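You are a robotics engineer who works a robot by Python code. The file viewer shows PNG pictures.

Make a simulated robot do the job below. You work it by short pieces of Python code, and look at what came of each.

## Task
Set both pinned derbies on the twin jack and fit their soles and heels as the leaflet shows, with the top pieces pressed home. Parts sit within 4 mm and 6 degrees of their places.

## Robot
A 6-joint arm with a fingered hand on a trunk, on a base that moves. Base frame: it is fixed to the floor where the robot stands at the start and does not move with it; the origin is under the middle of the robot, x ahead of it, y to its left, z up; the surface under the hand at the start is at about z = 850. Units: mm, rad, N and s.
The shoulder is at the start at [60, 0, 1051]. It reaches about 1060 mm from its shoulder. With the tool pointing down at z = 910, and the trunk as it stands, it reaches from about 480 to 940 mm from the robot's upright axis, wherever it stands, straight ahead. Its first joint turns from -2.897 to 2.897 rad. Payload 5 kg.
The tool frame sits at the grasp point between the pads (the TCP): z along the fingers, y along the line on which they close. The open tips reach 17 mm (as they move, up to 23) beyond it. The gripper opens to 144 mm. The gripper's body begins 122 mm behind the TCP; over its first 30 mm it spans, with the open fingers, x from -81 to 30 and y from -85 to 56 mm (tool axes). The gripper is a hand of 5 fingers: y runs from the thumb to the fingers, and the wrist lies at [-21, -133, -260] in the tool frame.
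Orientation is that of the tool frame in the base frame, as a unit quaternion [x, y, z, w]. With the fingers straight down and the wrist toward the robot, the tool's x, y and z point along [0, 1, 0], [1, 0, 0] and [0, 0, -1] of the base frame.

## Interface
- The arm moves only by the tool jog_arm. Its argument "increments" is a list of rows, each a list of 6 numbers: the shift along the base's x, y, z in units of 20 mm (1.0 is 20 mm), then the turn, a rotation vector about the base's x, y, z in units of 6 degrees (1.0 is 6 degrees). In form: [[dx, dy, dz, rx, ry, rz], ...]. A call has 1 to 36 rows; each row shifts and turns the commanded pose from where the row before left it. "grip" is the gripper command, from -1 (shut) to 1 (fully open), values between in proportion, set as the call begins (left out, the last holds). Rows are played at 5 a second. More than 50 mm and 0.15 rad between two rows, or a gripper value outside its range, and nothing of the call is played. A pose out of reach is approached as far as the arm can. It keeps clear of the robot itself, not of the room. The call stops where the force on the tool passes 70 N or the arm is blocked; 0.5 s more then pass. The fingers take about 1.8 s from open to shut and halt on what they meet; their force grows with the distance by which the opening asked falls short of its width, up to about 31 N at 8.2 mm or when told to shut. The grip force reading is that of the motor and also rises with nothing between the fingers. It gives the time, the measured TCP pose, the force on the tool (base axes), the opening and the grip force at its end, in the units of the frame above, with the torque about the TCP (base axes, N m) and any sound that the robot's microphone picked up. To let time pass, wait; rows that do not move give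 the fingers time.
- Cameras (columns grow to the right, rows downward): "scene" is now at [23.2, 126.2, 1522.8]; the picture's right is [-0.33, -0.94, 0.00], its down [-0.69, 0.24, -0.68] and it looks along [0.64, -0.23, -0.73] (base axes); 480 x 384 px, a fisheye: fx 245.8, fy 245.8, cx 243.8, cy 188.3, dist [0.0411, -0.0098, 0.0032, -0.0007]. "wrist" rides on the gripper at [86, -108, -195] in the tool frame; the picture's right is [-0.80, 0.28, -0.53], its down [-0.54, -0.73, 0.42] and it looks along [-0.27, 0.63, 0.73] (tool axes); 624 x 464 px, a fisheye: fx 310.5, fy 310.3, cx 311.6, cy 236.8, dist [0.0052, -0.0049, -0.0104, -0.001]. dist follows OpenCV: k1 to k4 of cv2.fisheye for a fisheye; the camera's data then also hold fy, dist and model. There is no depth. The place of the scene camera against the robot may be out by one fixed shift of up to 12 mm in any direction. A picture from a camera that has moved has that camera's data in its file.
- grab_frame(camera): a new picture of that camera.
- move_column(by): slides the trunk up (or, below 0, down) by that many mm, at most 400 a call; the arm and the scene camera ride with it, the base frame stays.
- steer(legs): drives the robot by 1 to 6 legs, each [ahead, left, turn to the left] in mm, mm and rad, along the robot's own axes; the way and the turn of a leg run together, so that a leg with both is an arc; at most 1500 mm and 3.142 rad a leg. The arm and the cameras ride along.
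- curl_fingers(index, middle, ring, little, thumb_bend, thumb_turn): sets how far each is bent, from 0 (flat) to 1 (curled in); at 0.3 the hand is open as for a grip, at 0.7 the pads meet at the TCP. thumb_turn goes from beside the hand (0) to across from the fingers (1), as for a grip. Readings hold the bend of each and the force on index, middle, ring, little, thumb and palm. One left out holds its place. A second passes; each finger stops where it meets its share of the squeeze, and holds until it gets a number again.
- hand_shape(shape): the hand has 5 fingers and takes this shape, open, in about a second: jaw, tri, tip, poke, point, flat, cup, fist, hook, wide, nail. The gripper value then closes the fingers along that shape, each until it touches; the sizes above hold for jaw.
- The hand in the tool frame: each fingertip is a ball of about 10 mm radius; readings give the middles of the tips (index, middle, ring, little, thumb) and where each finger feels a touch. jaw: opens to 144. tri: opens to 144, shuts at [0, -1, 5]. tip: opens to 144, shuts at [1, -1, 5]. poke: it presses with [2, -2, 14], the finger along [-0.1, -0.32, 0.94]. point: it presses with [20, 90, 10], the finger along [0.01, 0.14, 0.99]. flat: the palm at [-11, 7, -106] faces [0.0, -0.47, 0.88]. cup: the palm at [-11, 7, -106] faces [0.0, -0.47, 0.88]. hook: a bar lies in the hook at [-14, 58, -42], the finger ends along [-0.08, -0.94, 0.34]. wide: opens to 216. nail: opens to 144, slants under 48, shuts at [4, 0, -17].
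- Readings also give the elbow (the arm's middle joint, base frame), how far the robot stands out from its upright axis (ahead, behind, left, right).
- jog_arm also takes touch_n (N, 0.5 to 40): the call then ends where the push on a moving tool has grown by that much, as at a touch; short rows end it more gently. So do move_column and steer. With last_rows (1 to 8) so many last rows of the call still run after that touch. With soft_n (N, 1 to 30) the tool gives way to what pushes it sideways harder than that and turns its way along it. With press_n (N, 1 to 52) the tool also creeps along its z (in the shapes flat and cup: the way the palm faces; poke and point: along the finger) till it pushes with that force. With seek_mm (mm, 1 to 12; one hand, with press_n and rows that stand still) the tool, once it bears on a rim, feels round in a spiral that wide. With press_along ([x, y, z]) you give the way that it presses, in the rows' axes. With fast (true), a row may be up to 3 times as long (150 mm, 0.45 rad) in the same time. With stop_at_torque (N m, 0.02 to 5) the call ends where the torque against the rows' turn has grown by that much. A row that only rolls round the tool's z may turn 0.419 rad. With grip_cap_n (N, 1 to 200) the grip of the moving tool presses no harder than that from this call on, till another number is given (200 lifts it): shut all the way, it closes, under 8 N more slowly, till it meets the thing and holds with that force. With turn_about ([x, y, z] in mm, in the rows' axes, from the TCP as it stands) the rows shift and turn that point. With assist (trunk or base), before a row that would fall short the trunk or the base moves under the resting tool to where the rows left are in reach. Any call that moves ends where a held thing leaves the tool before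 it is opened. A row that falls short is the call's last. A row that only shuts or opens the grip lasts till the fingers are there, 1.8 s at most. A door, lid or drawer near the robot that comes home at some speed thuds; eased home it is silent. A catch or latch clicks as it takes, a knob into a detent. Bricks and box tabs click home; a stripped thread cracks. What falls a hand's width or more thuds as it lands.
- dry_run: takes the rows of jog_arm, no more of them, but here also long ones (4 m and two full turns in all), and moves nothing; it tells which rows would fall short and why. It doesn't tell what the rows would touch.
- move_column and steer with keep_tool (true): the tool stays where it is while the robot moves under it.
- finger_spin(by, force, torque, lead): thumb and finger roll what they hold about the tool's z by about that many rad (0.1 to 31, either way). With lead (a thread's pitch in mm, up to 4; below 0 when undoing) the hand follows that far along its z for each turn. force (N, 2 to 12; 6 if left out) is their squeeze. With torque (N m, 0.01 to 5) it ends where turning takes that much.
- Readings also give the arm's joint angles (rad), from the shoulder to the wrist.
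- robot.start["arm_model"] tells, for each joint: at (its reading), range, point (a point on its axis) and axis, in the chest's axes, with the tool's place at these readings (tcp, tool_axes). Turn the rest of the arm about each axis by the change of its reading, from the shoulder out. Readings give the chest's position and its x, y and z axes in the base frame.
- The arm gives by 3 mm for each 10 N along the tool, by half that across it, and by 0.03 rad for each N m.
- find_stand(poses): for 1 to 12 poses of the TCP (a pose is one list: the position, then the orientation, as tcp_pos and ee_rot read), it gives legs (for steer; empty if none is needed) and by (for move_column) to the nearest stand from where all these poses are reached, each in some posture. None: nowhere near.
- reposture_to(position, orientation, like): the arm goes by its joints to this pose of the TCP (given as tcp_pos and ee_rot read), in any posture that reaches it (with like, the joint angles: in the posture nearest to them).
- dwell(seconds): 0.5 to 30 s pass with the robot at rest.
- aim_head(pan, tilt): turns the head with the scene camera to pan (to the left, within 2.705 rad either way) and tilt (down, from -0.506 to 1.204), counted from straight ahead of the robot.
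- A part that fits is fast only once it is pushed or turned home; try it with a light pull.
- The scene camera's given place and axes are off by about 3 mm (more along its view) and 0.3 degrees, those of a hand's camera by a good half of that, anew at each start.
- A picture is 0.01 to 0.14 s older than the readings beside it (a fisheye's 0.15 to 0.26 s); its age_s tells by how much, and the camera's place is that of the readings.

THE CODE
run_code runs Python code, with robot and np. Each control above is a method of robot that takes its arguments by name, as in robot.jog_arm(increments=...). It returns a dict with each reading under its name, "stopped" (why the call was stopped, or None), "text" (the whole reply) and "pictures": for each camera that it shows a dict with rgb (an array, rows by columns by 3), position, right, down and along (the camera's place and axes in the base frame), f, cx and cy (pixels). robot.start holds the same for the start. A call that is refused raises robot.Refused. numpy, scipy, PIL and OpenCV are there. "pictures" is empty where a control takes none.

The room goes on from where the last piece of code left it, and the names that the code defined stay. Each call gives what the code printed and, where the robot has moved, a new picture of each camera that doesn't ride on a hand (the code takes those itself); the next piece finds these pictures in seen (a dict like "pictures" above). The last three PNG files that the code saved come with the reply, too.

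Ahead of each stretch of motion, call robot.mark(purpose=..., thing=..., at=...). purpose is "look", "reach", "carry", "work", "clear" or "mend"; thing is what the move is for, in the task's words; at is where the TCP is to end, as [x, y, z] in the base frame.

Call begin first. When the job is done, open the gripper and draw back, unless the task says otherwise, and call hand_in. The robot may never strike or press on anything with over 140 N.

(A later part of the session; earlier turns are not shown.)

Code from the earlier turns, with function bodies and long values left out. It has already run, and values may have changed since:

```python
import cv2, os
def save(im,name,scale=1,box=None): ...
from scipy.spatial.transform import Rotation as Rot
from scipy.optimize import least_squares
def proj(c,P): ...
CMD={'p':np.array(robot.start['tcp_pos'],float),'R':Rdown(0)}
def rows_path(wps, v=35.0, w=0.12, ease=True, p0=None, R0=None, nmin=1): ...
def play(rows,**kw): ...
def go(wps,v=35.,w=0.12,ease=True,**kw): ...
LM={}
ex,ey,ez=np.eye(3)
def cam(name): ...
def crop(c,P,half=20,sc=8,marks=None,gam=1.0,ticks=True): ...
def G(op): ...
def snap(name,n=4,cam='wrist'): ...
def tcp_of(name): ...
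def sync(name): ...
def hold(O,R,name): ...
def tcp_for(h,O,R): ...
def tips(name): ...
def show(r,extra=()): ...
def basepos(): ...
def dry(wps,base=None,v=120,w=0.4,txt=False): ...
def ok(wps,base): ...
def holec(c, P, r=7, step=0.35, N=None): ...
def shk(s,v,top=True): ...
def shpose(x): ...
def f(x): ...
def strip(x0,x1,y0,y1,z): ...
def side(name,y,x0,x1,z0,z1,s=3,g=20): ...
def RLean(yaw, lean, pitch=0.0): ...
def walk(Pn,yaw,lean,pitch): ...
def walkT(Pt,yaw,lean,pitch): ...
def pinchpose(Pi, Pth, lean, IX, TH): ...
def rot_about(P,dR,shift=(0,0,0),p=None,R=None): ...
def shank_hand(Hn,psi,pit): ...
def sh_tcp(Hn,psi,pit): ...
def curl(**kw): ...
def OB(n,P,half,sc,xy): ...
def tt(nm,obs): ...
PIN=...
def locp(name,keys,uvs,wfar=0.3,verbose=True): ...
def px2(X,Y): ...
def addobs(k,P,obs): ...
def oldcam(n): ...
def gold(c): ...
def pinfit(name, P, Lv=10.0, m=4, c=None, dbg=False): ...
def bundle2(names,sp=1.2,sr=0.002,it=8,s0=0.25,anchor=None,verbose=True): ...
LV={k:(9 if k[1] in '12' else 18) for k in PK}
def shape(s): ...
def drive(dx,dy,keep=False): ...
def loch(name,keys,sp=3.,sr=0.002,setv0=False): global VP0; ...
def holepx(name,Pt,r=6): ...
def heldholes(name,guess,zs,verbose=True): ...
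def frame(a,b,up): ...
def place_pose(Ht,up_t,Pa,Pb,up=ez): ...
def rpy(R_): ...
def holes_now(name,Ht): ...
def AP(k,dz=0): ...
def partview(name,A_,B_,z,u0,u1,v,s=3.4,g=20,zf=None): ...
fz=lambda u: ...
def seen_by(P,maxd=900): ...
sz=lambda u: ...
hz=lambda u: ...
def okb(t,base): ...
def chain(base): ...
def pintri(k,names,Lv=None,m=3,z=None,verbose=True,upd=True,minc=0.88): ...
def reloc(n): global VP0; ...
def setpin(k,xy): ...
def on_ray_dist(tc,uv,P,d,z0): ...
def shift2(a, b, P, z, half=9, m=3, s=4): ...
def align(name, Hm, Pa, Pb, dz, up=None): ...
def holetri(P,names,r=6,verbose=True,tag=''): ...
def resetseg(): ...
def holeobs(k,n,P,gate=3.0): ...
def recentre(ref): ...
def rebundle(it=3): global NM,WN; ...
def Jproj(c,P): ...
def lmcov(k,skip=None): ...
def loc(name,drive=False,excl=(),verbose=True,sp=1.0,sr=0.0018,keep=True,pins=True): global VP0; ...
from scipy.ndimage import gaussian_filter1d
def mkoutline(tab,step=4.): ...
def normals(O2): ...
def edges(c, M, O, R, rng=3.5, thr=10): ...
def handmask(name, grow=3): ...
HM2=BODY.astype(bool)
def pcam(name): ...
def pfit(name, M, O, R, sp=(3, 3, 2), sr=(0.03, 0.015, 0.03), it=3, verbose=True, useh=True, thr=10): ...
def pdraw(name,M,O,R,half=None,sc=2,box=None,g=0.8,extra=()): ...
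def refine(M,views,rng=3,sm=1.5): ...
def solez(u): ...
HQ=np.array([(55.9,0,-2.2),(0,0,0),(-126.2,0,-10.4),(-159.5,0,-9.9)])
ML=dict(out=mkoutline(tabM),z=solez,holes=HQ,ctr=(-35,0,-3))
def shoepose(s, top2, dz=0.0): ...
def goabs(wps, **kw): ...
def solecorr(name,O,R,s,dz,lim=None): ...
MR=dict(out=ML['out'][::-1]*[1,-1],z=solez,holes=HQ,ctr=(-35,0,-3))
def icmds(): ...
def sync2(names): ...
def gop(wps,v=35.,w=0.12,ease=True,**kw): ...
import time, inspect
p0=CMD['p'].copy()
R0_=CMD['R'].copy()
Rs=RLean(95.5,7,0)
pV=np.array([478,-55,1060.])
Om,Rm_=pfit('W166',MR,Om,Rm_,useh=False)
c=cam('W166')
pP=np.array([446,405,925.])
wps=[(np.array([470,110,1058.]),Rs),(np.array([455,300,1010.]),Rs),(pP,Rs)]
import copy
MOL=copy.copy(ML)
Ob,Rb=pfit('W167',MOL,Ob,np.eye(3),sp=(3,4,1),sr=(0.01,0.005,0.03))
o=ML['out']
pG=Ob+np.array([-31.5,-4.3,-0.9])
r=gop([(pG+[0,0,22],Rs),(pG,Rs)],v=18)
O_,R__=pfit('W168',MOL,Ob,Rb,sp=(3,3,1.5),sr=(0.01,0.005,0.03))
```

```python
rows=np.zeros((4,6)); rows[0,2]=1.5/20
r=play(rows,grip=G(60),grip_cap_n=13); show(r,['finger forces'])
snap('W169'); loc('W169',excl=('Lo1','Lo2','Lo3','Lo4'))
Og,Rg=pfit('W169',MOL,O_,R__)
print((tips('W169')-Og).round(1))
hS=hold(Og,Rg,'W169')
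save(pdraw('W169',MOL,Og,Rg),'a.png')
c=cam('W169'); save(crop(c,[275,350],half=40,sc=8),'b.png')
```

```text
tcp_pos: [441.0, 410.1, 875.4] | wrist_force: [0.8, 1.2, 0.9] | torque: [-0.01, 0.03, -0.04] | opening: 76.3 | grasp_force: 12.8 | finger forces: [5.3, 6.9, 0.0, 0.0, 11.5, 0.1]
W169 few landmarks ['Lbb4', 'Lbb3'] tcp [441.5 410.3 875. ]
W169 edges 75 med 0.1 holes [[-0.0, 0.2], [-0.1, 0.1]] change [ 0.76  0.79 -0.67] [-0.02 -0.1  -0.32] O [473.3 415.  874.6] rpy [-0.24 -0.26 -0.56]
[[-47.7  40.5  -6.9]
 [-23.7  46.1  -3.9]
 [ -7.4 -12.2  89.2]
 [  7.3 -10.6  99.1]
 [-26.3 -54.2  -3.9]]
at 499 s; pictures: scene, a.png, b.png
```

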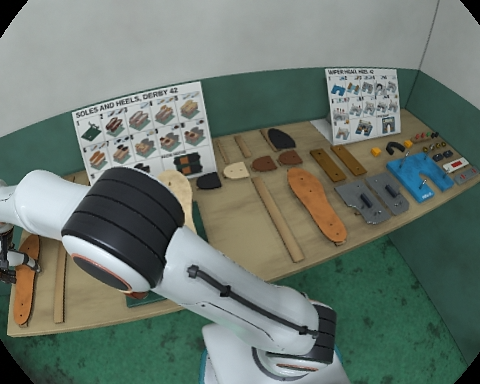

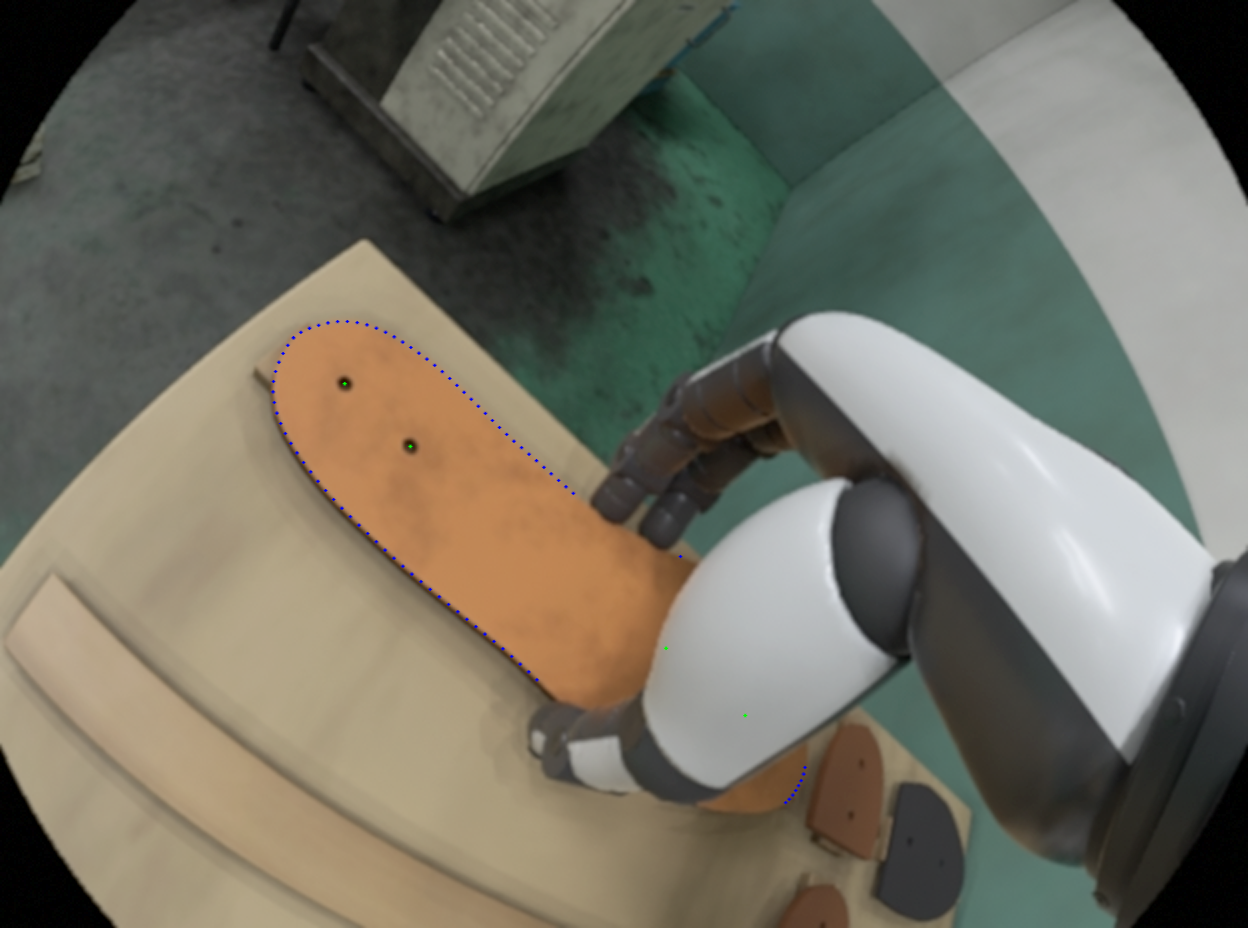

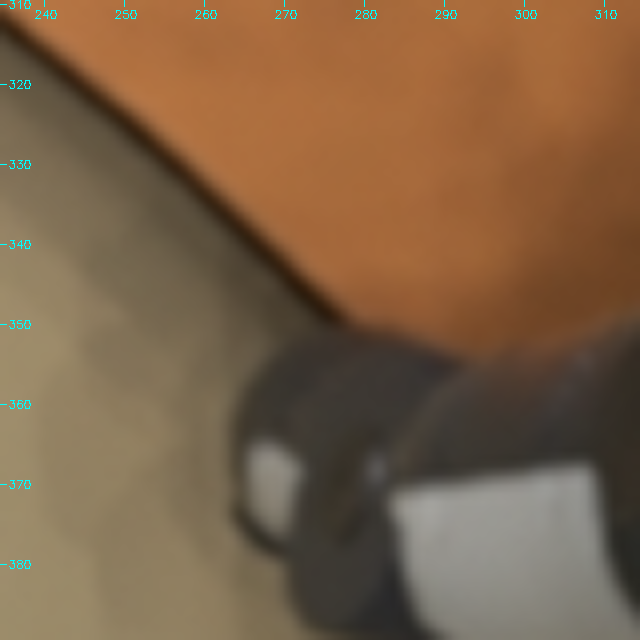

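```python
for k in ('Lo1','Lo2','Lo3','Lo4'): LM[k]['gone']=True
sync2(['W167','W168','W169'])
Ot,Rt_=shoepose('L',1003.5,0); pT,RT=tcp_for(hS,Ot,Rt_); print(pT.round(1),rpy(RT))
p0=CMD['p'].copy(); R0_=CMD['R'].copy()
wps=[(p0+[0,0,16],R0_),(p0+[-2,-30,80],R0_),(np.array([432,200,1045.]),RT),(np.array([428,140,1062.]),RT),(np.array([pT[0],pT[1]+48,1062.]),RT)]
print(dry(wps+[(pT+[0,0,37],RT),(pT,RT)]))
robot.mark(purpose='carry',thing='outsole for the left derby',at=pT.round(0).tolist())
rows=np.vstack([rows_path([wps[0]],v=8,ease=False),rows_path(wps[1:],v=30,p0=wps[0][0],R0=wps[0][1])]); print(len(rows))
r=play(rows); show(r,['finger forces'])
snap('W170'); loc('W170')
p_,R_=tcp_of('W170'); Oc=p_+R_@hS[0]; Rc=R_@hS[1]
Oc,Rc=pfit('W170',MOL,Oc,Rc,sr=(0.03,0.05,0.03)); Oc,Rc=pfit('W170',MOL,Oc,Rc)
save(pdraw('W170',MOL,Oc,Rc),'a.png')
c=cam('W170')
save(np.hstack([crop(c,AP(k,-5),half=16,sc=10,marks=[(AP(k),(255,0,0))]) for k in ['L1','L2','L3','L4']]),'b.png')
```

```text
[ 424.7   18.2 1003.4] [-7.99 -0.18 95.63]
every row is in reach
18
tcp_pos: [423.3, 66.8, 1062.2] | wrist_force: [1.1, -0.5, -1.4] | torque: [-0.01, 0.0, 0.0] | opening: 75.0 | grasp_force: 12.5 | finger forces: [4.9, 7.7, 0.0, 0.0, 11.9, 0.1]
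W170 20 pts, med 0.2 vp [-0.3  0.8  1.4] sd [0.2 0.2 0.3] tcp [ 423.7   66.8 1062.6] rpy [-7.86 -0.67 95.86] pL3[0.1, 0.0] pL4[0.1, 0.2] pR3[-0.1, -0.5] pR4[0.2, -0.6]
W170 edges 75 med 0.19 holes [[-1.0, 0.5], [-0.6, 0.4]] change [ 0.67 -2.13  2.1 ] [-0.88  2.18  0.75] O [ 456.3   69.8 1063.3] rpy [-0.41  1.32  0.32]
W170 edges 74 med 0.18 holes [[-0.6, 0.9], [-0.4, 0.6]] change [ 0.36 -0.42  0.68] [-0.51  0.29  0.15] O [ 456.7   69.5 1063.8] rpy [-0.92  1.6   0.47]
at 503 s; pictures: scene, a.png, b.png
```

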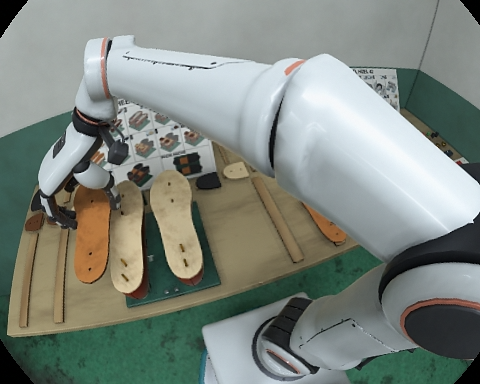

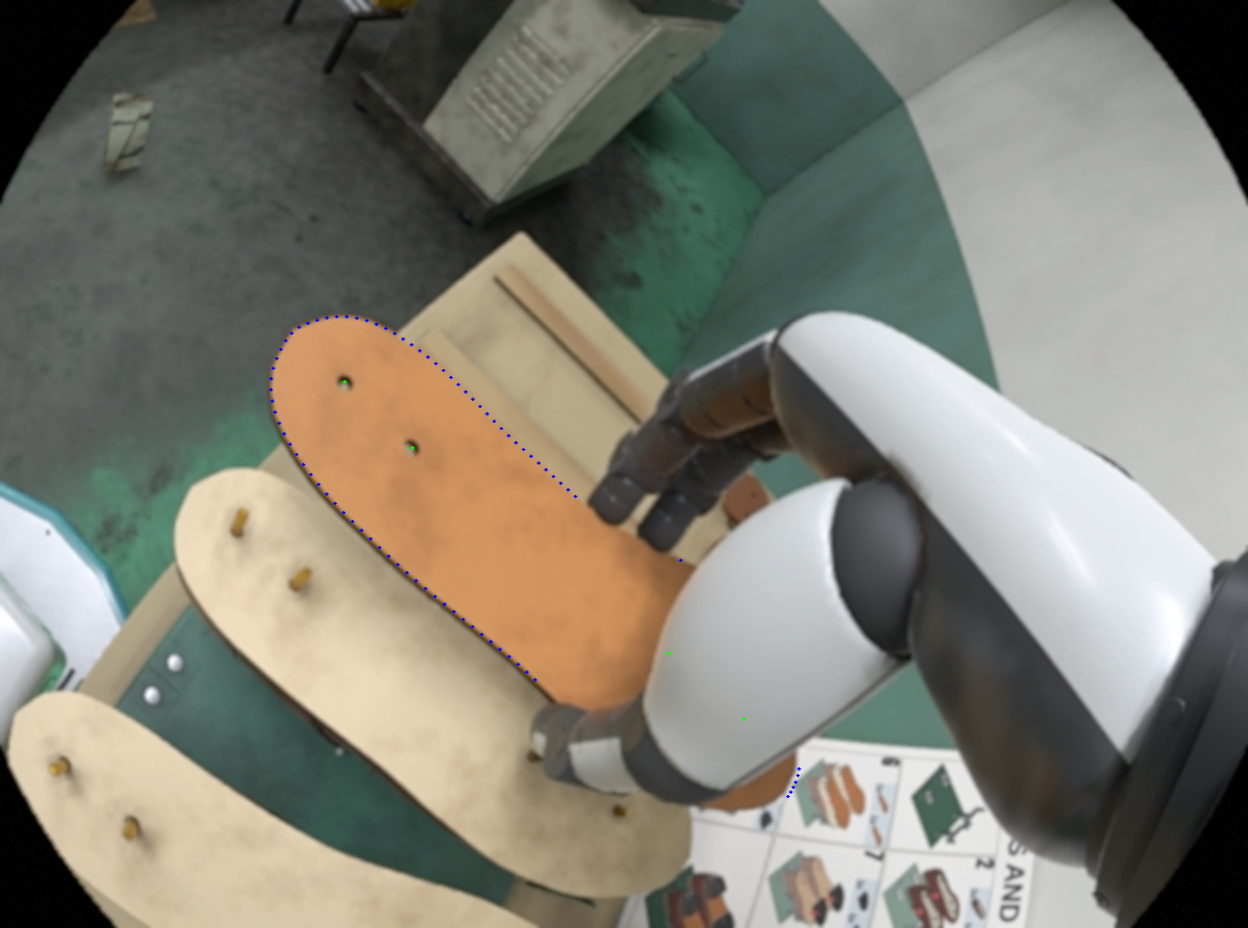

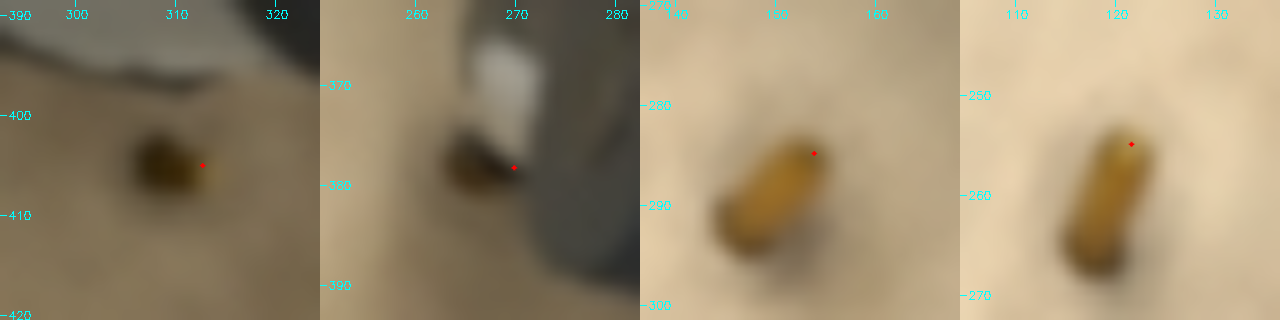

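```python
for i in range(3): Oc,Rc=pfit('W170',MOL,Oc,Rc,useh=False,sr=(0.03,0.04,0.03))
print((tips('W170')[[0,1,4]]-Oc)@Rc)
save(pdraw('W170',MOL,Oc,Rc,sc=3,box=(120,140,420,420)),'a.png')
save(pdraw('W169',MOL,Og,Rg,sc=3,box=(120,140,420,420)),'b.png')
```

```text
W170 edges 74 med 0.16 holes [] change [0.13 0.02 0.11] [-0.07  0.09  0.16] O [ 456.8   69.7 1063.9] rpy [-0.99  1.7   0.63]
W170 edges 74 med 0.16 holes [] change [ 0.04 -0.02  0.04] [-0.04  0.04  0.02] O [ 456.8   69.7 1063.9] rpy [-1.03  1.73  0.65]
W170 edges 74 med 0.16 holes [] change [ 0.02 -0.02  0.03] [-0.02  0.01  0.01] O [ 456.8   69.7 1063.9] rpy [-1.05  1.75  0.65]
[[-49.44189105  42.90376283  -8.38793745]
 [-23.81741932  46.83973377  -4.22685811]
 [-27.84994599 -51.87072243  -7.99442554]]
at 503 s; pictures: a.png, b.png
```

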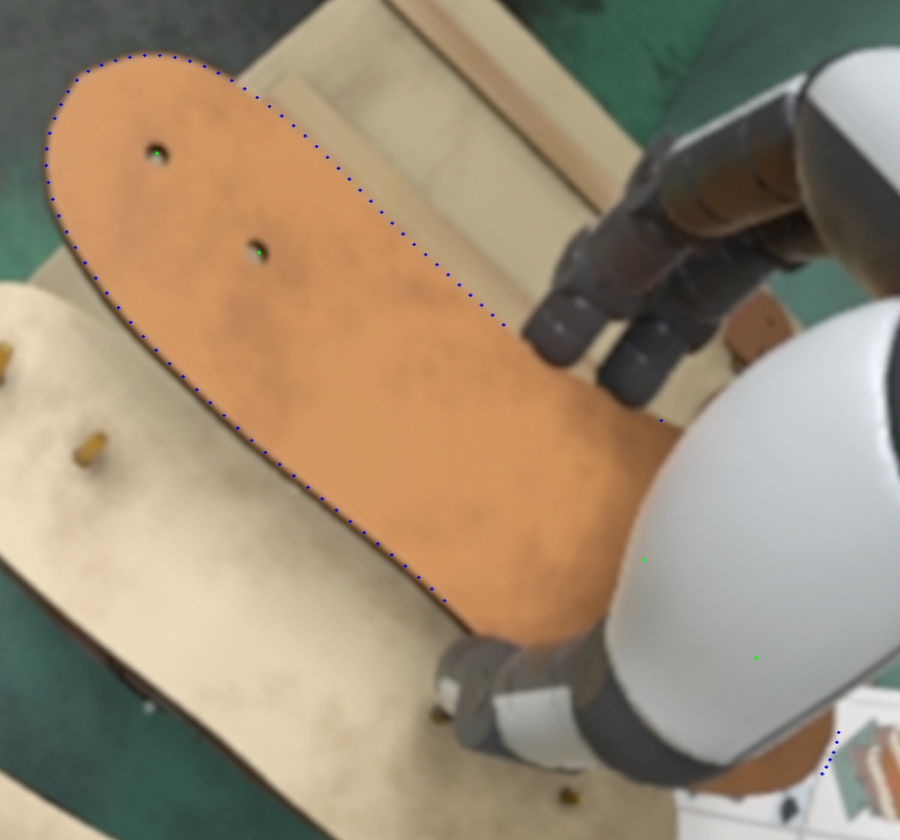

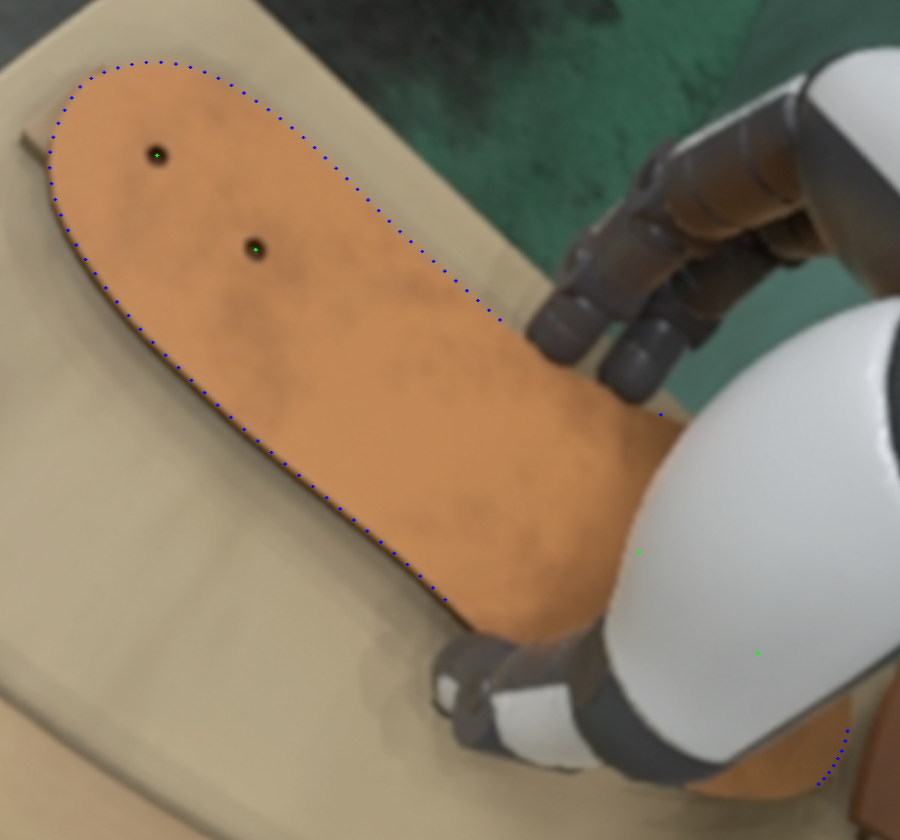

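```python
def edges(c,M,O,R,rng=3.5,thr=10):
    O2=M['out']; N2=normals(O2); t=np.arange(-rng-3,rng+2.01,0.25); d=np.c_[-N2[:,1],N2[:,0]]
    pr=[];okk=np.ones(len(O2),bool); gm=M.get('gam',1.0)
    src=(c['rgb'].astype(np.float32)/160)**gm*160/gm
    for a in (-1.2,0,1.2):
        q=O2[:,None]+N2[:,None]*t[None,:,None]+a*d[:,None]; Q3=np.dstack([q,M['z'](q[...,0])]); uv=proj(c,O+Q3@R.T).astype(np.float32)
        okk&=(uv[...,0]>3).all(1)&(uv[...,0]<620).all(1)&(uv[...,1]>3).all(1)&(uv[...,1]<460).all(1)&(np.hypot(uv[...,0]-312,uv[...,1]-237)<318).all(1)
        mk=c.get('hm',HM2)[np.clip(uv[...,1],0,463).astype(int),np.clip(uv[...,0],0,623).astype(int)]; okk&=~mk.any(1)
        pr.append(cv2.remap(src,uv[...,0],uv[...,1],cv2.INTER_CUBIC))
    pr=np.mean(pr,0); g=np.linalg.norm(gaussian_filter1d(pr,2.0,axis=1,order=1),axis=2)*4
    off=np.full(len(O2),np.nan); w_=np.zeros(len(O2)); i0,i1=np.searchsorted(t,-rng),np.searchsorted(t,rng)
    for i in np.where(okk)[0]:
        gi=g[i]; mx=gi[i0:i1].max()
        pk=[j for j in range(i0,i1) if gi[j]>=gi[j-1] and gi[j]>gi[j+1] and gi[j]>0.45*mx and gi[j]>thr]
        if not pk: continue
        j=pk[0]; off[i]=t[j]+0.25*(gi[j-1]-gi[j+1])/2/(gi[j-1]-2*gi[j]+gi[j+1]); w_[i]=gi[j]
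    return off,w_
def contacts(name,O,R): return (tips(name)[[0,1,4]]-O)@R
def pfit(name,M,O,R,sp=(3,3,2),sr=(0.03,0.015,0.03),it=3,verbose=True,useh=True,thr=10,con=None,cs=(1.0,0.35,1.0)):
    c=pcam(name); O0,R0=O.copy(),R.copy(); ctr=np.array(M['ctr'],float); sc=np.r_[sp,sr]; x=np.zeros(6)
    def pose(x):
        y=x*sc; Rn=R0@Rot.from_rotvec(y[3:]).as_matrix(); return O0+R0@(ctr+y[:3])-Rn@ctr,Rn
    N2=normals(M['out']); TP=tips(name)[[0,1,4]]
    for t in range(it):
        O,R=pose(x); off,w_=edges(c,M,O,R,rng=[4,2.5,1.8,1.8,1.8][t],thr=thr); k=~np.isnan(off)
        Q3=np.c_[M['out'],M['z'](M['out'][:,0])][k]; N3=np.c_[N2,np.zeros(len(N2))][k]
        ue=proj(c,O+(Q3+N3*off[k,None])@R.T); tn=proj(c,O+(Q3+np.cross(ez,N3))@R.T)-proj(c,O+Q3@R.T); tn/=np.linalg.norm(tn,axis=1)[:,None]+1e-9; nn=np.c_[tn[:,1],-tn[:,0]]
        hq=[];hu=[]
        for q in (M['holes'] if useh else []):
            Pw=O+R@q; u=proj(c,Pw)
            if not(6<u[0]<618 and 6<u[1]<458) or c['hm'][int(u[1])-4:int(u[1])+5,int(u[0])-4:int(u[0])+5].any(): continue
            o=holec(c,Pw,6.5)
            if o and o[1]>M.get('hc',20) and 3<o[2]<8.5 and np.linalg.norm(o[0]-u)<(7 if t==0 else 2.5): hq.append(q); hu.append(o[0])
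        hq=np.array(hq).reshape(-1,3); hu=np.array(hu).reshape(-1,2)
        def f(x):
            O_,R_=pose(x); e=np.r_[np.sum((proj(c,O_+Q3@R_.T)-ue)*nn,1)/0.7,((proj(c,O_+hq@R_.T)-hu)/0.3).ravel()]
            ec=[] if con is None else (((TP-O_)@R_-con)/np.array(cs)).ravel()
            return np.r_[np.sign(e)*np.sqrt(2*(np.sqrt(1+e**2*2)-1)/2),x,ec]
        s=least_squares(f,x); x=s.x
    O,R=pose(x); e=np.sum((proj(c,O+Q3@R.T)-ue)*nn,1)
    if verbose: print(name,'edges',k.sum(),'med',np.median(np.abs(e)).round(2),'holes',(proj(c,O+hq@R.T)-hu).round(1).tolist(),'chg',(x*sc)[:3].round(1),np.degrees((x*sc)[3:]).round(1),'O',O.round(1),'rpy',Rot.from_matrix(R).as_euler('xyz',degrees=True).round(2),'' if con is None else ((TP-O)@R-con).round(1).tolist())
    M['last']=(ue,e)
    return O,R
MOL['gam']=2.2
refine(MOL,[('W167',Ob,Rb),('W168',O_,R__),('W169',Og,Rg)])
Og,Rg=pfit('W169',MOL,Og,Rg)
con=contacts('W169',Og,Rg); print(con.round(1))
O1,R1_=pfit('W170',MOL,Oc,Rc,useh=False); print((contacts('W170',O1,R1_)-con).round(1)); print((O1+HQ@R1_.T).round(1))
O2,R2_=pfit('W170',MOL,Oc,Rc,useh=False,con=con); print((O2+HQ@R2_.T).round(1))
```

```text
refined 60 of 173 spread 0.04
W169 edges 50 med 0.04 holes [[-0.0, 0.1], [-0.1, -0.0]] chg [-0.  0. -0.] [ 0.1 -0.  -0. ] O [473.3 415.  874.6] rpy [-0.09 -0.29 -0.59] 
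[[-48.1  40.   -6.5]
 [-24.1  45.9  -3.7]
 [-25.7 -54.4  -3.9]]
W170 edges 65 med 0.07 holes [] chg [-0.1  0.9 -1.8] [0.5 0.2 0.1] O [ 456.7   70.6 1062. ] rpy [-0.54  1.92  0.74] 
[[-1.2  2.  -0.5]
 [ 0.5  0.   0.8]
 [-2.1  1.6 -1.9]]
[[ 512.5   71.3 1058. ]
 [ 456.7   70.6 1062. ]
 [ 330.3   68.8 1055.9]
 [ 297.    68.4 1057.5]]
W170 edges 63 med 0.11 holes [] chg [-1.   2.  -3.1] [ 1.8 -0.7 -0.3] O [ 455.7   71.3 1061.2] rpy [0.77 1.07 0.38] [[-0.6, 0.8, 0.1], [1.1, -0.9, 1.0], [-0.9, 0.6, 0.6]]
[[ 511.6   71.7 1058. ]
 [ 455.7   71.3 1061.2]
 [ 329.3   70.6 1053.2]
 [ 296.1   70.4 1054.3]]
at 503 s; pictures: none, as the robot has not moved
```

```python
def pmean(ps):
    return np.mean([a for a,b in ps],0),Rot.from_matrix([b for a,b in ps]).mean().as_matrix()
Oc,Rc=pmean([(O1,R1_),(O2,R2_)]); hS=hold(Oc,Rc,'W170')
Oh,Rh=shoepose('L',1003.5,34); pH,RH=tcp_for(hS,Oh,Rh); print(pH.round(1),rpy(RH))
sync('W170')
r=gop([(np.array([pH[0],pH[1]+6,pH[2]+10]),RH),(pH,RH)],v=22); show(r)
snap('W171'); loc('W171')
def solefit(n,M,s,con=None,dz=2):
    p_,R_=tcp_of(n); O0=p_+R_@hS[0]; R00=R_@hS[1]
    a=pfit(n,M,O0,R00,useh=False,sr=(0.02,0.04,0.02),verbose=False); a=pfit(n,M,*a,useh=False); print((a[0]+HQ@a[1].T).round(1).tolist())
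    if con is not None:
        b=pfit(n,M,*a,useh=False,con=con,cs=(1,0.6,1)); print((b[0]+HQ@b[1].T).round(1).tolist()); a=pmean([a,b])
    print('pins',[np.round(PIN[s+k],1).tolist() for k in '1234'])
    save(pdraw(n,M,*a),'a.png'); c=cam(n)
    save(np.hstack([crop(c,a[0]+a[1]@HQ[i],half=14,sc=14) for i in (2,3)]),'b.png')
    return a[0],a[1],solecorr(n,a[0],a[1],s,dz)
Oc,Rc,tg=solefit('W171',MOL,'L',con)
```

```text
[ 423.9   19.3 1037. ] [-10.38  -0.32  94.66]
tcp_pos: [425.0, 19.1, 1035.6] | wrist_force: [0.3, -0.7, -1.0] | torque: [-0.02, 0.01, -0.01] | opening: 75.0 | grasp_force: 13.0
W171 19 pts, med 0.09 vp [-1.3 -0.1 -0.1] sd [0.2 0.2 0.4] tcp [ 424.1   18.1 1035.6] rpy [-10.21   0.19  94.71] pR2[-0.5, -0.3] pR3[-0.3, -0.8] pR4[0.2, -0.5]
W171 edges 73 med 0.05 holes [] chg [ 0.  -0.   0.1] [-0.   0.1  0. ] O [ 457.    21.5 1036.1] rpy [-0.64 -0.62 -0.47] 
[[513.0, 21.0, 1034.5], [457.0, 21.5, 1036.1], [331.0, 22.4, 1024.4], [297.7, 22.7, 1024.5]]
W171 edges 74 med 0.12 holes [] chg [-0.6  0.6 -0.8] [ 0.7 -0.6 -0.3] O [ 456.4   21.8 1035.6] rpy [ 0.06 -1.19 -0.76] [[-0.8, 1.0, -0.0], [0.9, -0.7, 0.9], [-1.1, 0.8, 0.4]]
[[512.3, 21.1, 1034.6], [456.4, 21.8, 1035.6], [330.4, 23.5, 1022.6], [297.1, 23.9, 1022.4]]
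pins [[511.9, 22.3, 1000.7], [456.5, 22.6, 1001.6], [330.7, 24.3, 1009.2], [297.6, 24.6, 1010.0]]
shift [-0.2  1.2 -2. ] turn -0.06 z [1034.5 1035.9 1023.5 1023.4]
at 505 s; pictures: scene, a.png, b.png
```

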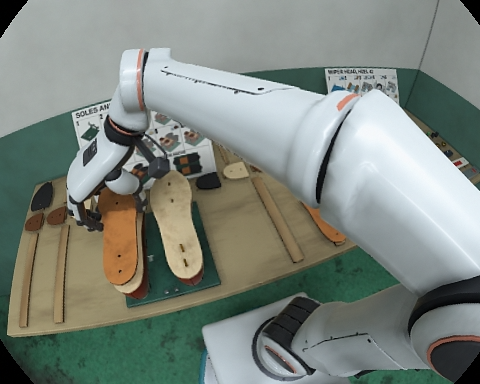

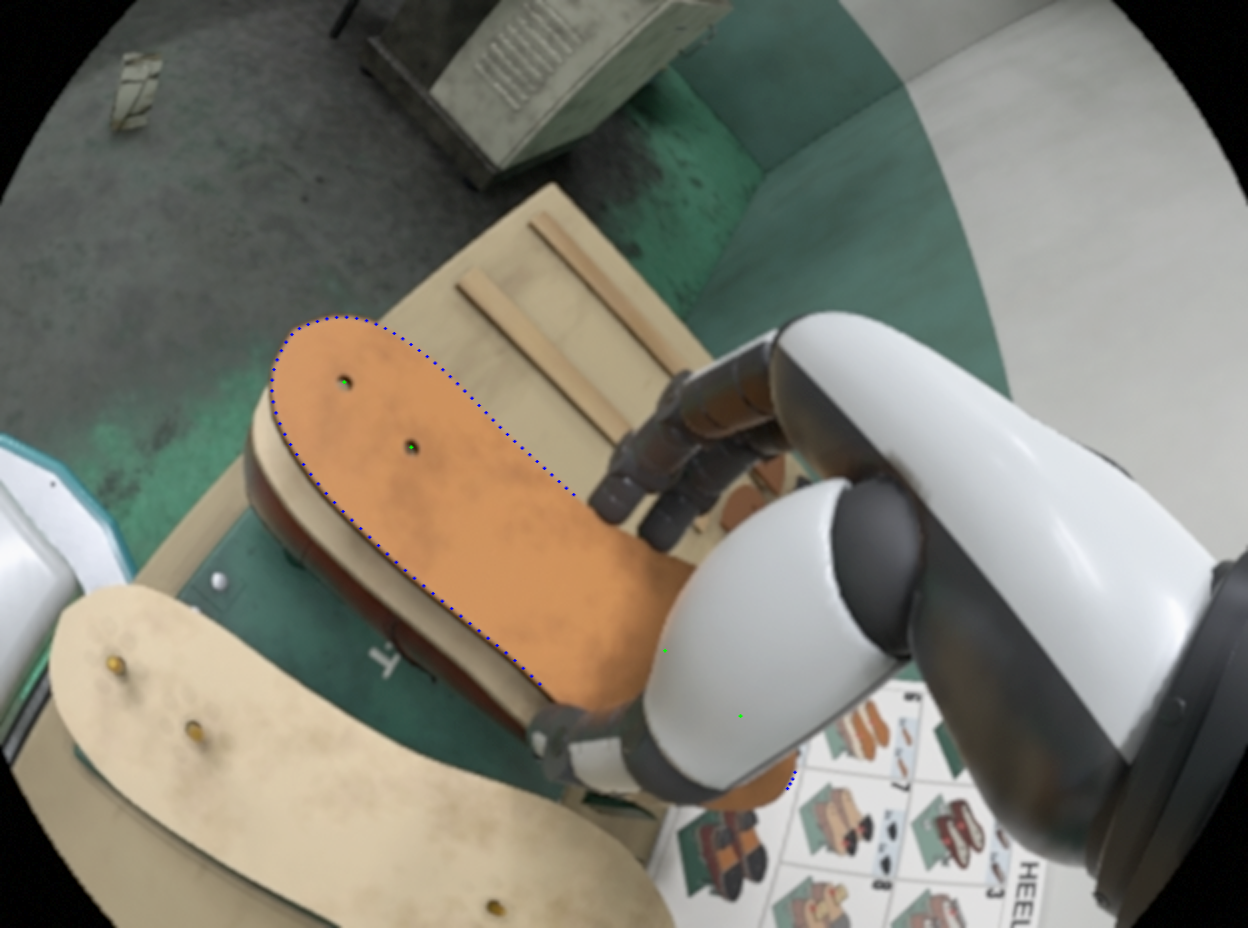

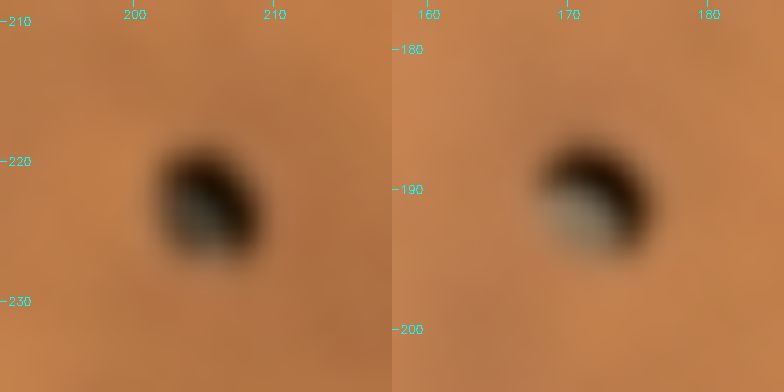

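```python
hS=hold(Oc,Rc,'W171'); sync('W171')
pA,RA=tg; pA=pA+[0,0.3,0]
r=go([(pA,RA),(pA+[0,0,-13],RA)],v=3,ease=False,touch_n=4); show(r,['finger forces'])
snap('W172'); loc('W172')
Oc,Rc,tg=solefit('W172',MOL,'L',con,0)
```

```text
tcp_pos: [423.6, 20.0, 1021.6] | wrist_force: [-0.2, 0.1, -1.8] | torque: [0.02, -0.01, 0.03] | opening: 75.0 | grasp_force: 12.9 | finger forces: [4.9, 7.8, 0.0, 0.1, 11.8, 0.1]
W172 19 pts, med 0.12 vp [ 0.3 -0.  -0.6] sd [0.2 0.2 0.4] tcp [ 423.7   19.  1020.8] rpy [-10.27   0.27  94.69] pR3[-0.1, -0.3] pR4[0.4, -0.2]
W172 edges 75 med 0.08 holes [] chg [ 0.1 -0.1  0.1] [-0.1  0.1  0. ] O [ 456.7   22.3 1021.3] rpy [-0.65 -0.51 -0.56] 
[[512.6, 21.7, 1019.6], [456.7, 22.3, 1021.3], [330.6, 23.4, 1009.8], [297.3, 23.8, 1010.0]]
W172 edges 76 med 0.11 holes [] chg [-0.6  0.6 -0.9] [ 0.7 -0.6 -0.3] O [ 456.    22.7 1020.8] rpy [ 0.02 -1.07 -0.85] [[-0.9, 0.9, -0.1], [0.8, -0.7, 0.9], [-1.1, 0.8, 0.4]]
[[511.9, 21.8, 1019.6], [456.0, 22.7, 1020.8], [330.0, 24.5, 1008.0], [296.7, 25.0, 1007.9]]
pins [[511.9, 22.3, 1000.7], [456.5, 22.6, 1001.6], [330.7, 24.3, 1009.2], [297.6, 24.6, 1010.0]]
shift [0.2 0.3 0. ] turn 0.04 z [1019.6 1021.  1008.9 1008.9]
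at 507 s; pictures: scene, a.png, b.png
```

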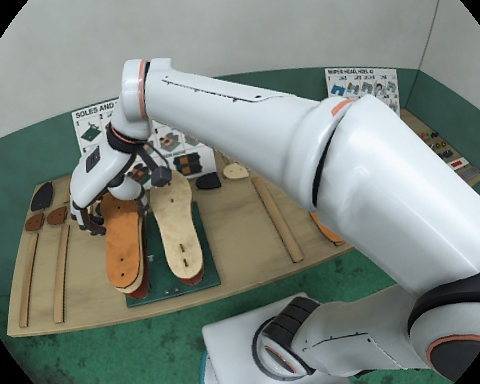

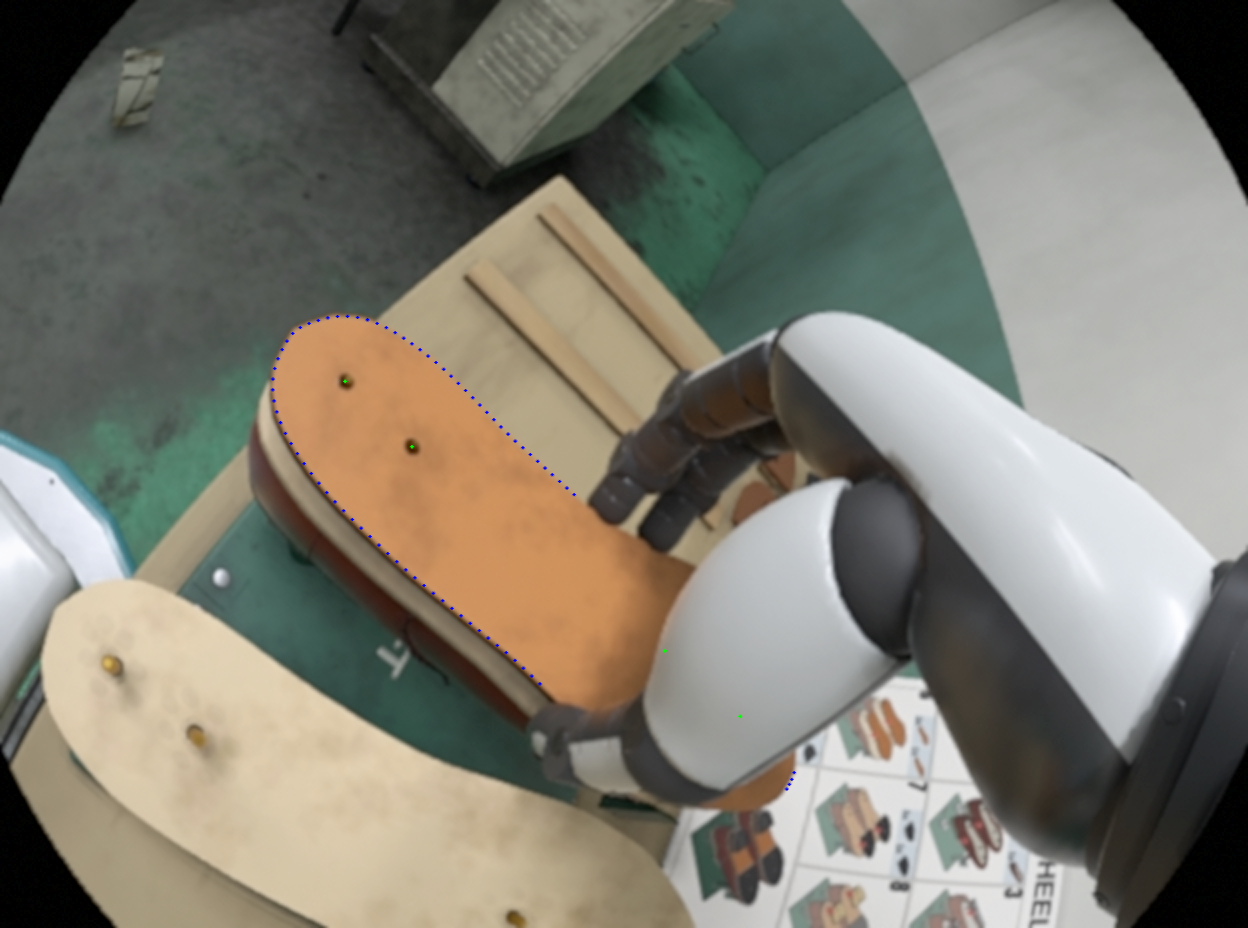

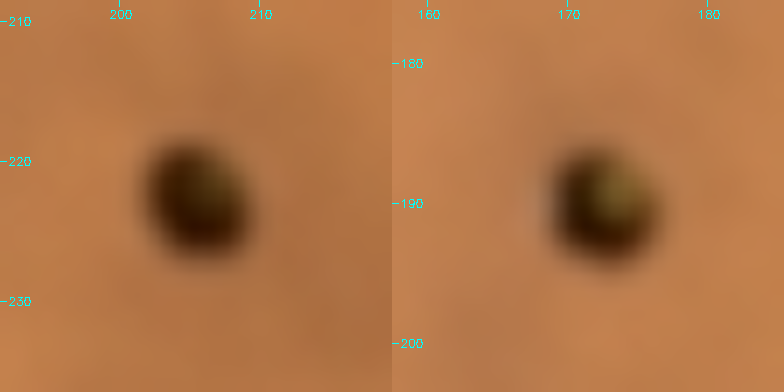

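```python
hS=hold(Oc,Rc,'W172'); sync('W172')
pA,RA=tg
r=go([(pA+[0,0,-4],RA),(pA+[0,0,-19.5],RA)],v=3,ease=False,touch_n=5); show(r,['finger forces'])
snap('W173'); loc('W173')
Oc,Rc,tg=solefit('W173',MOL,'L',None,0)
```

```text
tcp_pos: [424.4, 21.1, 1002.6] | wrist_force: [-0.4, -0.1, 1.4] | torque: [-0.02, -0.02, -0.08] | opening: 75.1 | grasp_force: 13.1 | finger forces: [4.8, 7.7, 0.0, 0.0, 12.1, 0.0]
W173 20 pts, med 0.12 vp [-0.  -0.2  0.6] sd [0.1 0.1 0.3] tcp [ 424.3   19.9 1002.8] rpy [-10.31   0.22  94.62] pL3[-0.0, 0.1] pL4[0.2, -0.3] pR3[-0.1, -0.3] pR4[0.3, -0.2]
W173 edges 77 med 0.05 holes [] chg [ 0.1 -0.1  0.1] [-0.1  0.   0. ] O [ 457.2   23.  1003.5] rpy [-0.5  -0.92 -0.67] 
[[513.2, 22.3, 1002.2], [457.2, 23.0, 1003.5], [331.2, 24.3, 991.1], [297.9, 24.7, 991.0]]
pins [[511.9, 22.3, 1000.7], [456.5, 22.6, 1001.6], [330.7, 24.3, 1009.2], [297.6, 24.6, 1010.0]]
shift [-0.7 -0.1  0. ] turn -0.01 z [1002.2 1003.5  991.1  991. ]
at 509 s; pictures: scene, a.png, b.png
```

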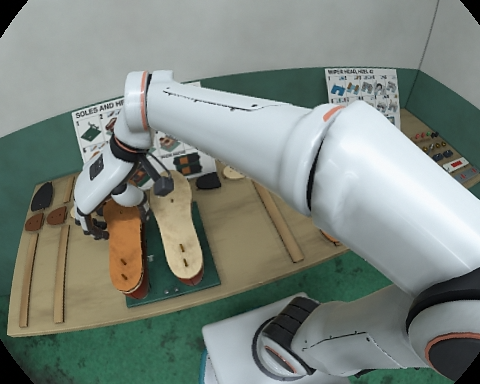

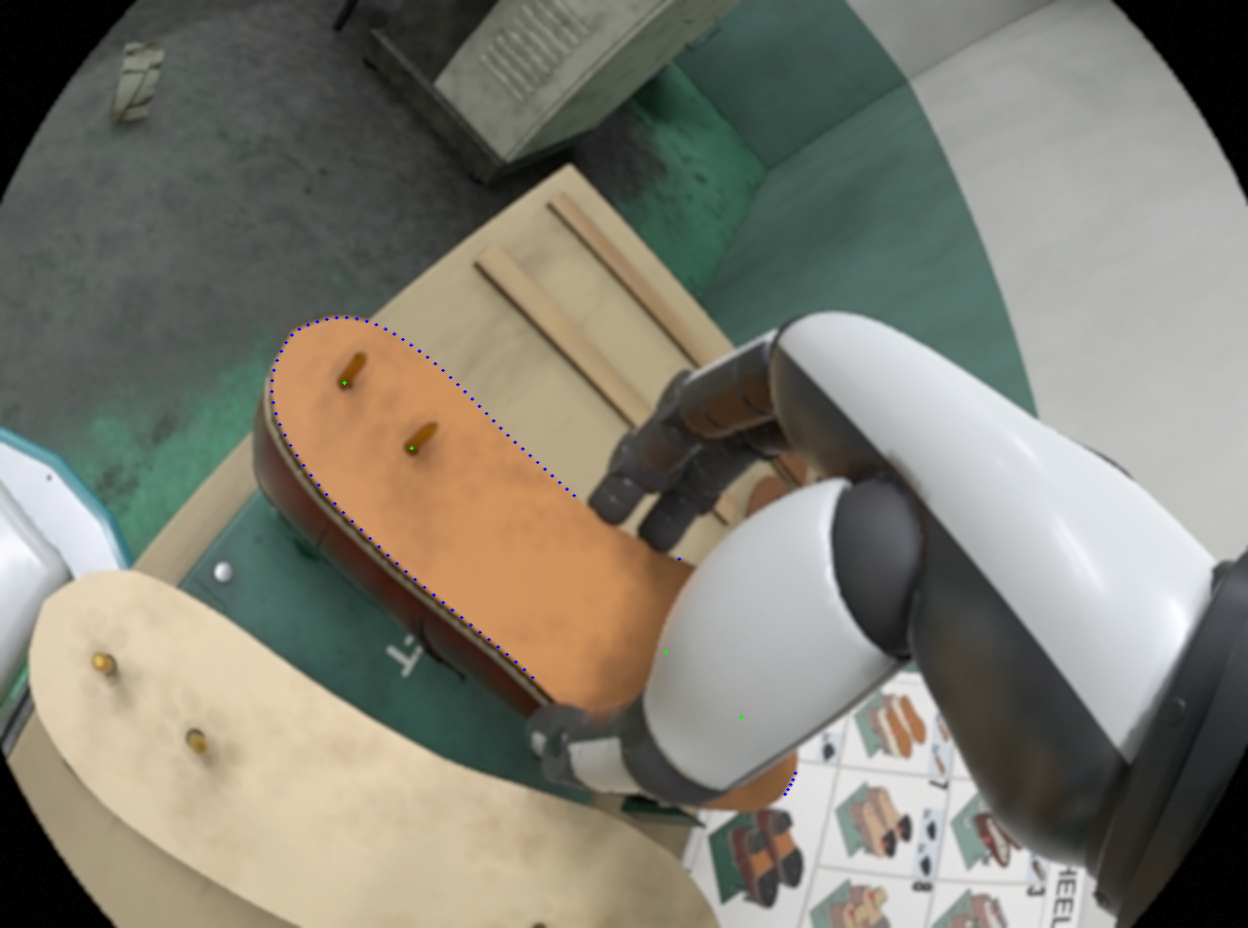

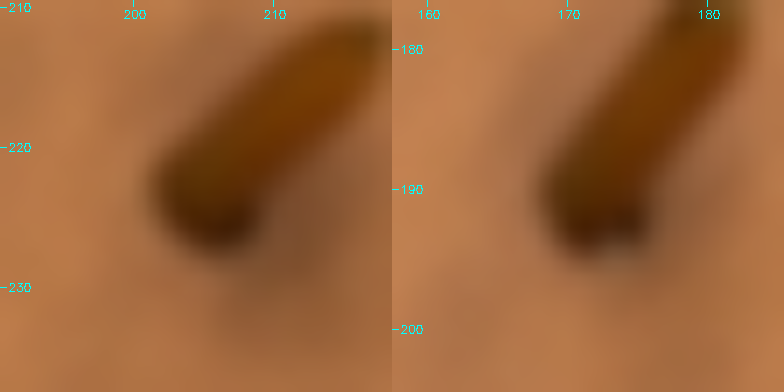

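```python
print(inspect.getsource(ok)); print(basepos())
Rs=RLean(95.5,7,0)
T_={'Ro pick':(np.array([441,-486,875.]),Rs),'Ro up':(np.array([441,-470,960.]),Rs),'Ro place':(np.array([424,-94,1003.]),RLean(94.7,10)),'Rh pick':(np.array([755,-527,868.]),RLean(90,0)),'Rh up':(np.array([730,-500,960.]),RLean(90,0)),'Rh place':(np.array([495,-97,1008.]),RLean(90,0))}
for b in [(45,-330),(45,-400),(45,-450),(0,-400)]:
    print(b,{k:okb(t,b) for k,t in T_.items()})
```

```text
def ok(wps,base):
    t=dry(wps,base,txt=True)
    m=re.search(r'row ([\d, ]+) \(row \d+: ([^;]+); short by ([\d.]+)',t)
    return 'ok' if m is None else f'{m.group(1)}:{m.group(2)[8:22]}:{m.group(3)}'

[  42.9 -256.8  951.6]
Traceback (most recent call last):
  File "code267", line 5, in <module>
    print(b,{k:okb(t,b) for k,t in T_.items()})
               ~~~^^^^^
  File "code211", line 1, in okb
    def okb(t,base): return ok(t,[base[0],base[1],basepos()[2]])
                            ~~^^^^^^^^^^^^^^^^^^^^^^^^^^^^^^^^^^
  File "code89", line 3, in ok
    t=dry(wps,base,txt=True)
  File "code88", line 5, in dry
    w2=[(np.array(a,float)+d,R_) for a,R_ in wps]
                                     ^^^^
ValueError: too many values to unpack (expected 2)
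at 509 s; pictures: none, as the robot has not moved
```

```python
for b in [(43,-257),(45,-330),(45,-400),(45,-450),(0,-400)]:
    print(b,{k:okb([t],b) for k,t in T_.items()})
```

```text
(43, -257) {'Ro pick': '1:at its end (1 :144.0', 'Ro up': '1:at its end (1 :125.0', 'Ro place': 'ok', 'Rh pick': '1:at its end (1 :39.0', 'Rh up': '1:at its end (1 :32.0', 'Rh place': 'ok'}
(45, -330) {'Ro pick': '1:at its end (1 :67.0', 'Ro up': '1:at its end (1 :49.0', 'Ro place': 'ok', 'Rh pick': 'ok', 'Rh up': 'ok', 'Rh place': 'ok'}
(45, -400) {'Ro pick': 'ok', 'Ro up': 'ok', 'Ro place': 'ok', 'Rh pick': 'ok', 'Rh up': 'ok', 'Rh place': 'ok'}
(45, -450) {'Ro pick': 'ok', 'Ro up': 'ok', 'Ro place': 'ok', 'Rh pick': 'ok', 'Rh up': 'ok', 'Rh place': 'ok'}
(0, -400) {'Ro pick': 'ok', 'Ro up': 'ok', 'Ro place': 'ok', 'Rh pick': '1:is stretched:13.0', 'Rh up': '1:is stretched:6.0', 'Rh place': 'ok'}
at 509 s; pictures: scene
```

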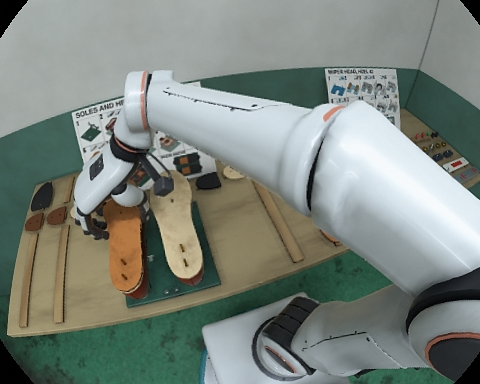

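```python
sync('W173'); p0=CMD['p'].copy(); R0_=CMD['R'].copy()
pV=np.array([500,10,1062.])
robot.mark(purpose='clear',thing='outsole on the left derby',at=pV.tolist())
r=play(np.zeros((2,6)),grip=G(92),grip_cap_n=200); show(r)
r=go([(p0+[0,0,28],R0_),(pV,Rs)],v=25); show(r)
LV['L1']=0; LV['L2']=0
snap('W174'); loc('W174')
Om,Rm_=shoepose('L',1003.5)
Om,Rm_=pfit('W174',MOL,Om,Rm_,useh=False); print((Om+HQ@Rm_.T).round(1))
save(pdraw('W174',MOL,Om,Rm_),'a.png')
c=cam('W174')
save(np.hstack([crop(c,AP(k,-2),half=16,sc=10,marks=[(AP(k),(255,0,0))]) for k in ['L1','L2','L3','L4']]),'b.png')
```

```text
tcp_pos: [423.5, 21.2, 1002.2] | wrist_force: [0.3, -0.3, 0.4] | torque: [0.01, 0.0, 0.0] | opening: 91.2 | grasp_force: 0.0
tcp_pos: [500.5, 12.3, 1059.8] | wrist_force: [0.5, 0.5, 0.6] | torque: [-0.05, 0.01, -0.03] | opening: 91.2 | grasp_force: 0.0
W174 20 pts, med 0.16 vp [-0.2  0.2 -0.6] sd [0.2 0.2 0.3] tcp [ 500.7   11.3 1058.3] rpy [-7.1  -0.16 95.34] Lc4[1.5, 2.6] pR2[-0.3, 0.2] pR1[-0.6, -0.3] pL3[-0.1, 0.1] pL4[-0.2, -0.1]
W174 edges 95 med 0.1 holes [] chg [ 0.6  0.8 -1.1] [-0.7 -0.3  0.1] O [ 457.2   23.6 1002.6] rpy [-0.68 -1.31 -0.58] 
[[ 513.1   23.1 1001.6]
 [ 457.2   23.6 1002.6]
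 [ 331.3   24.8  989.3]
 [ 298.    25.1  989. ]]
at 512 s; pictures: scene, a.png, b.png
```

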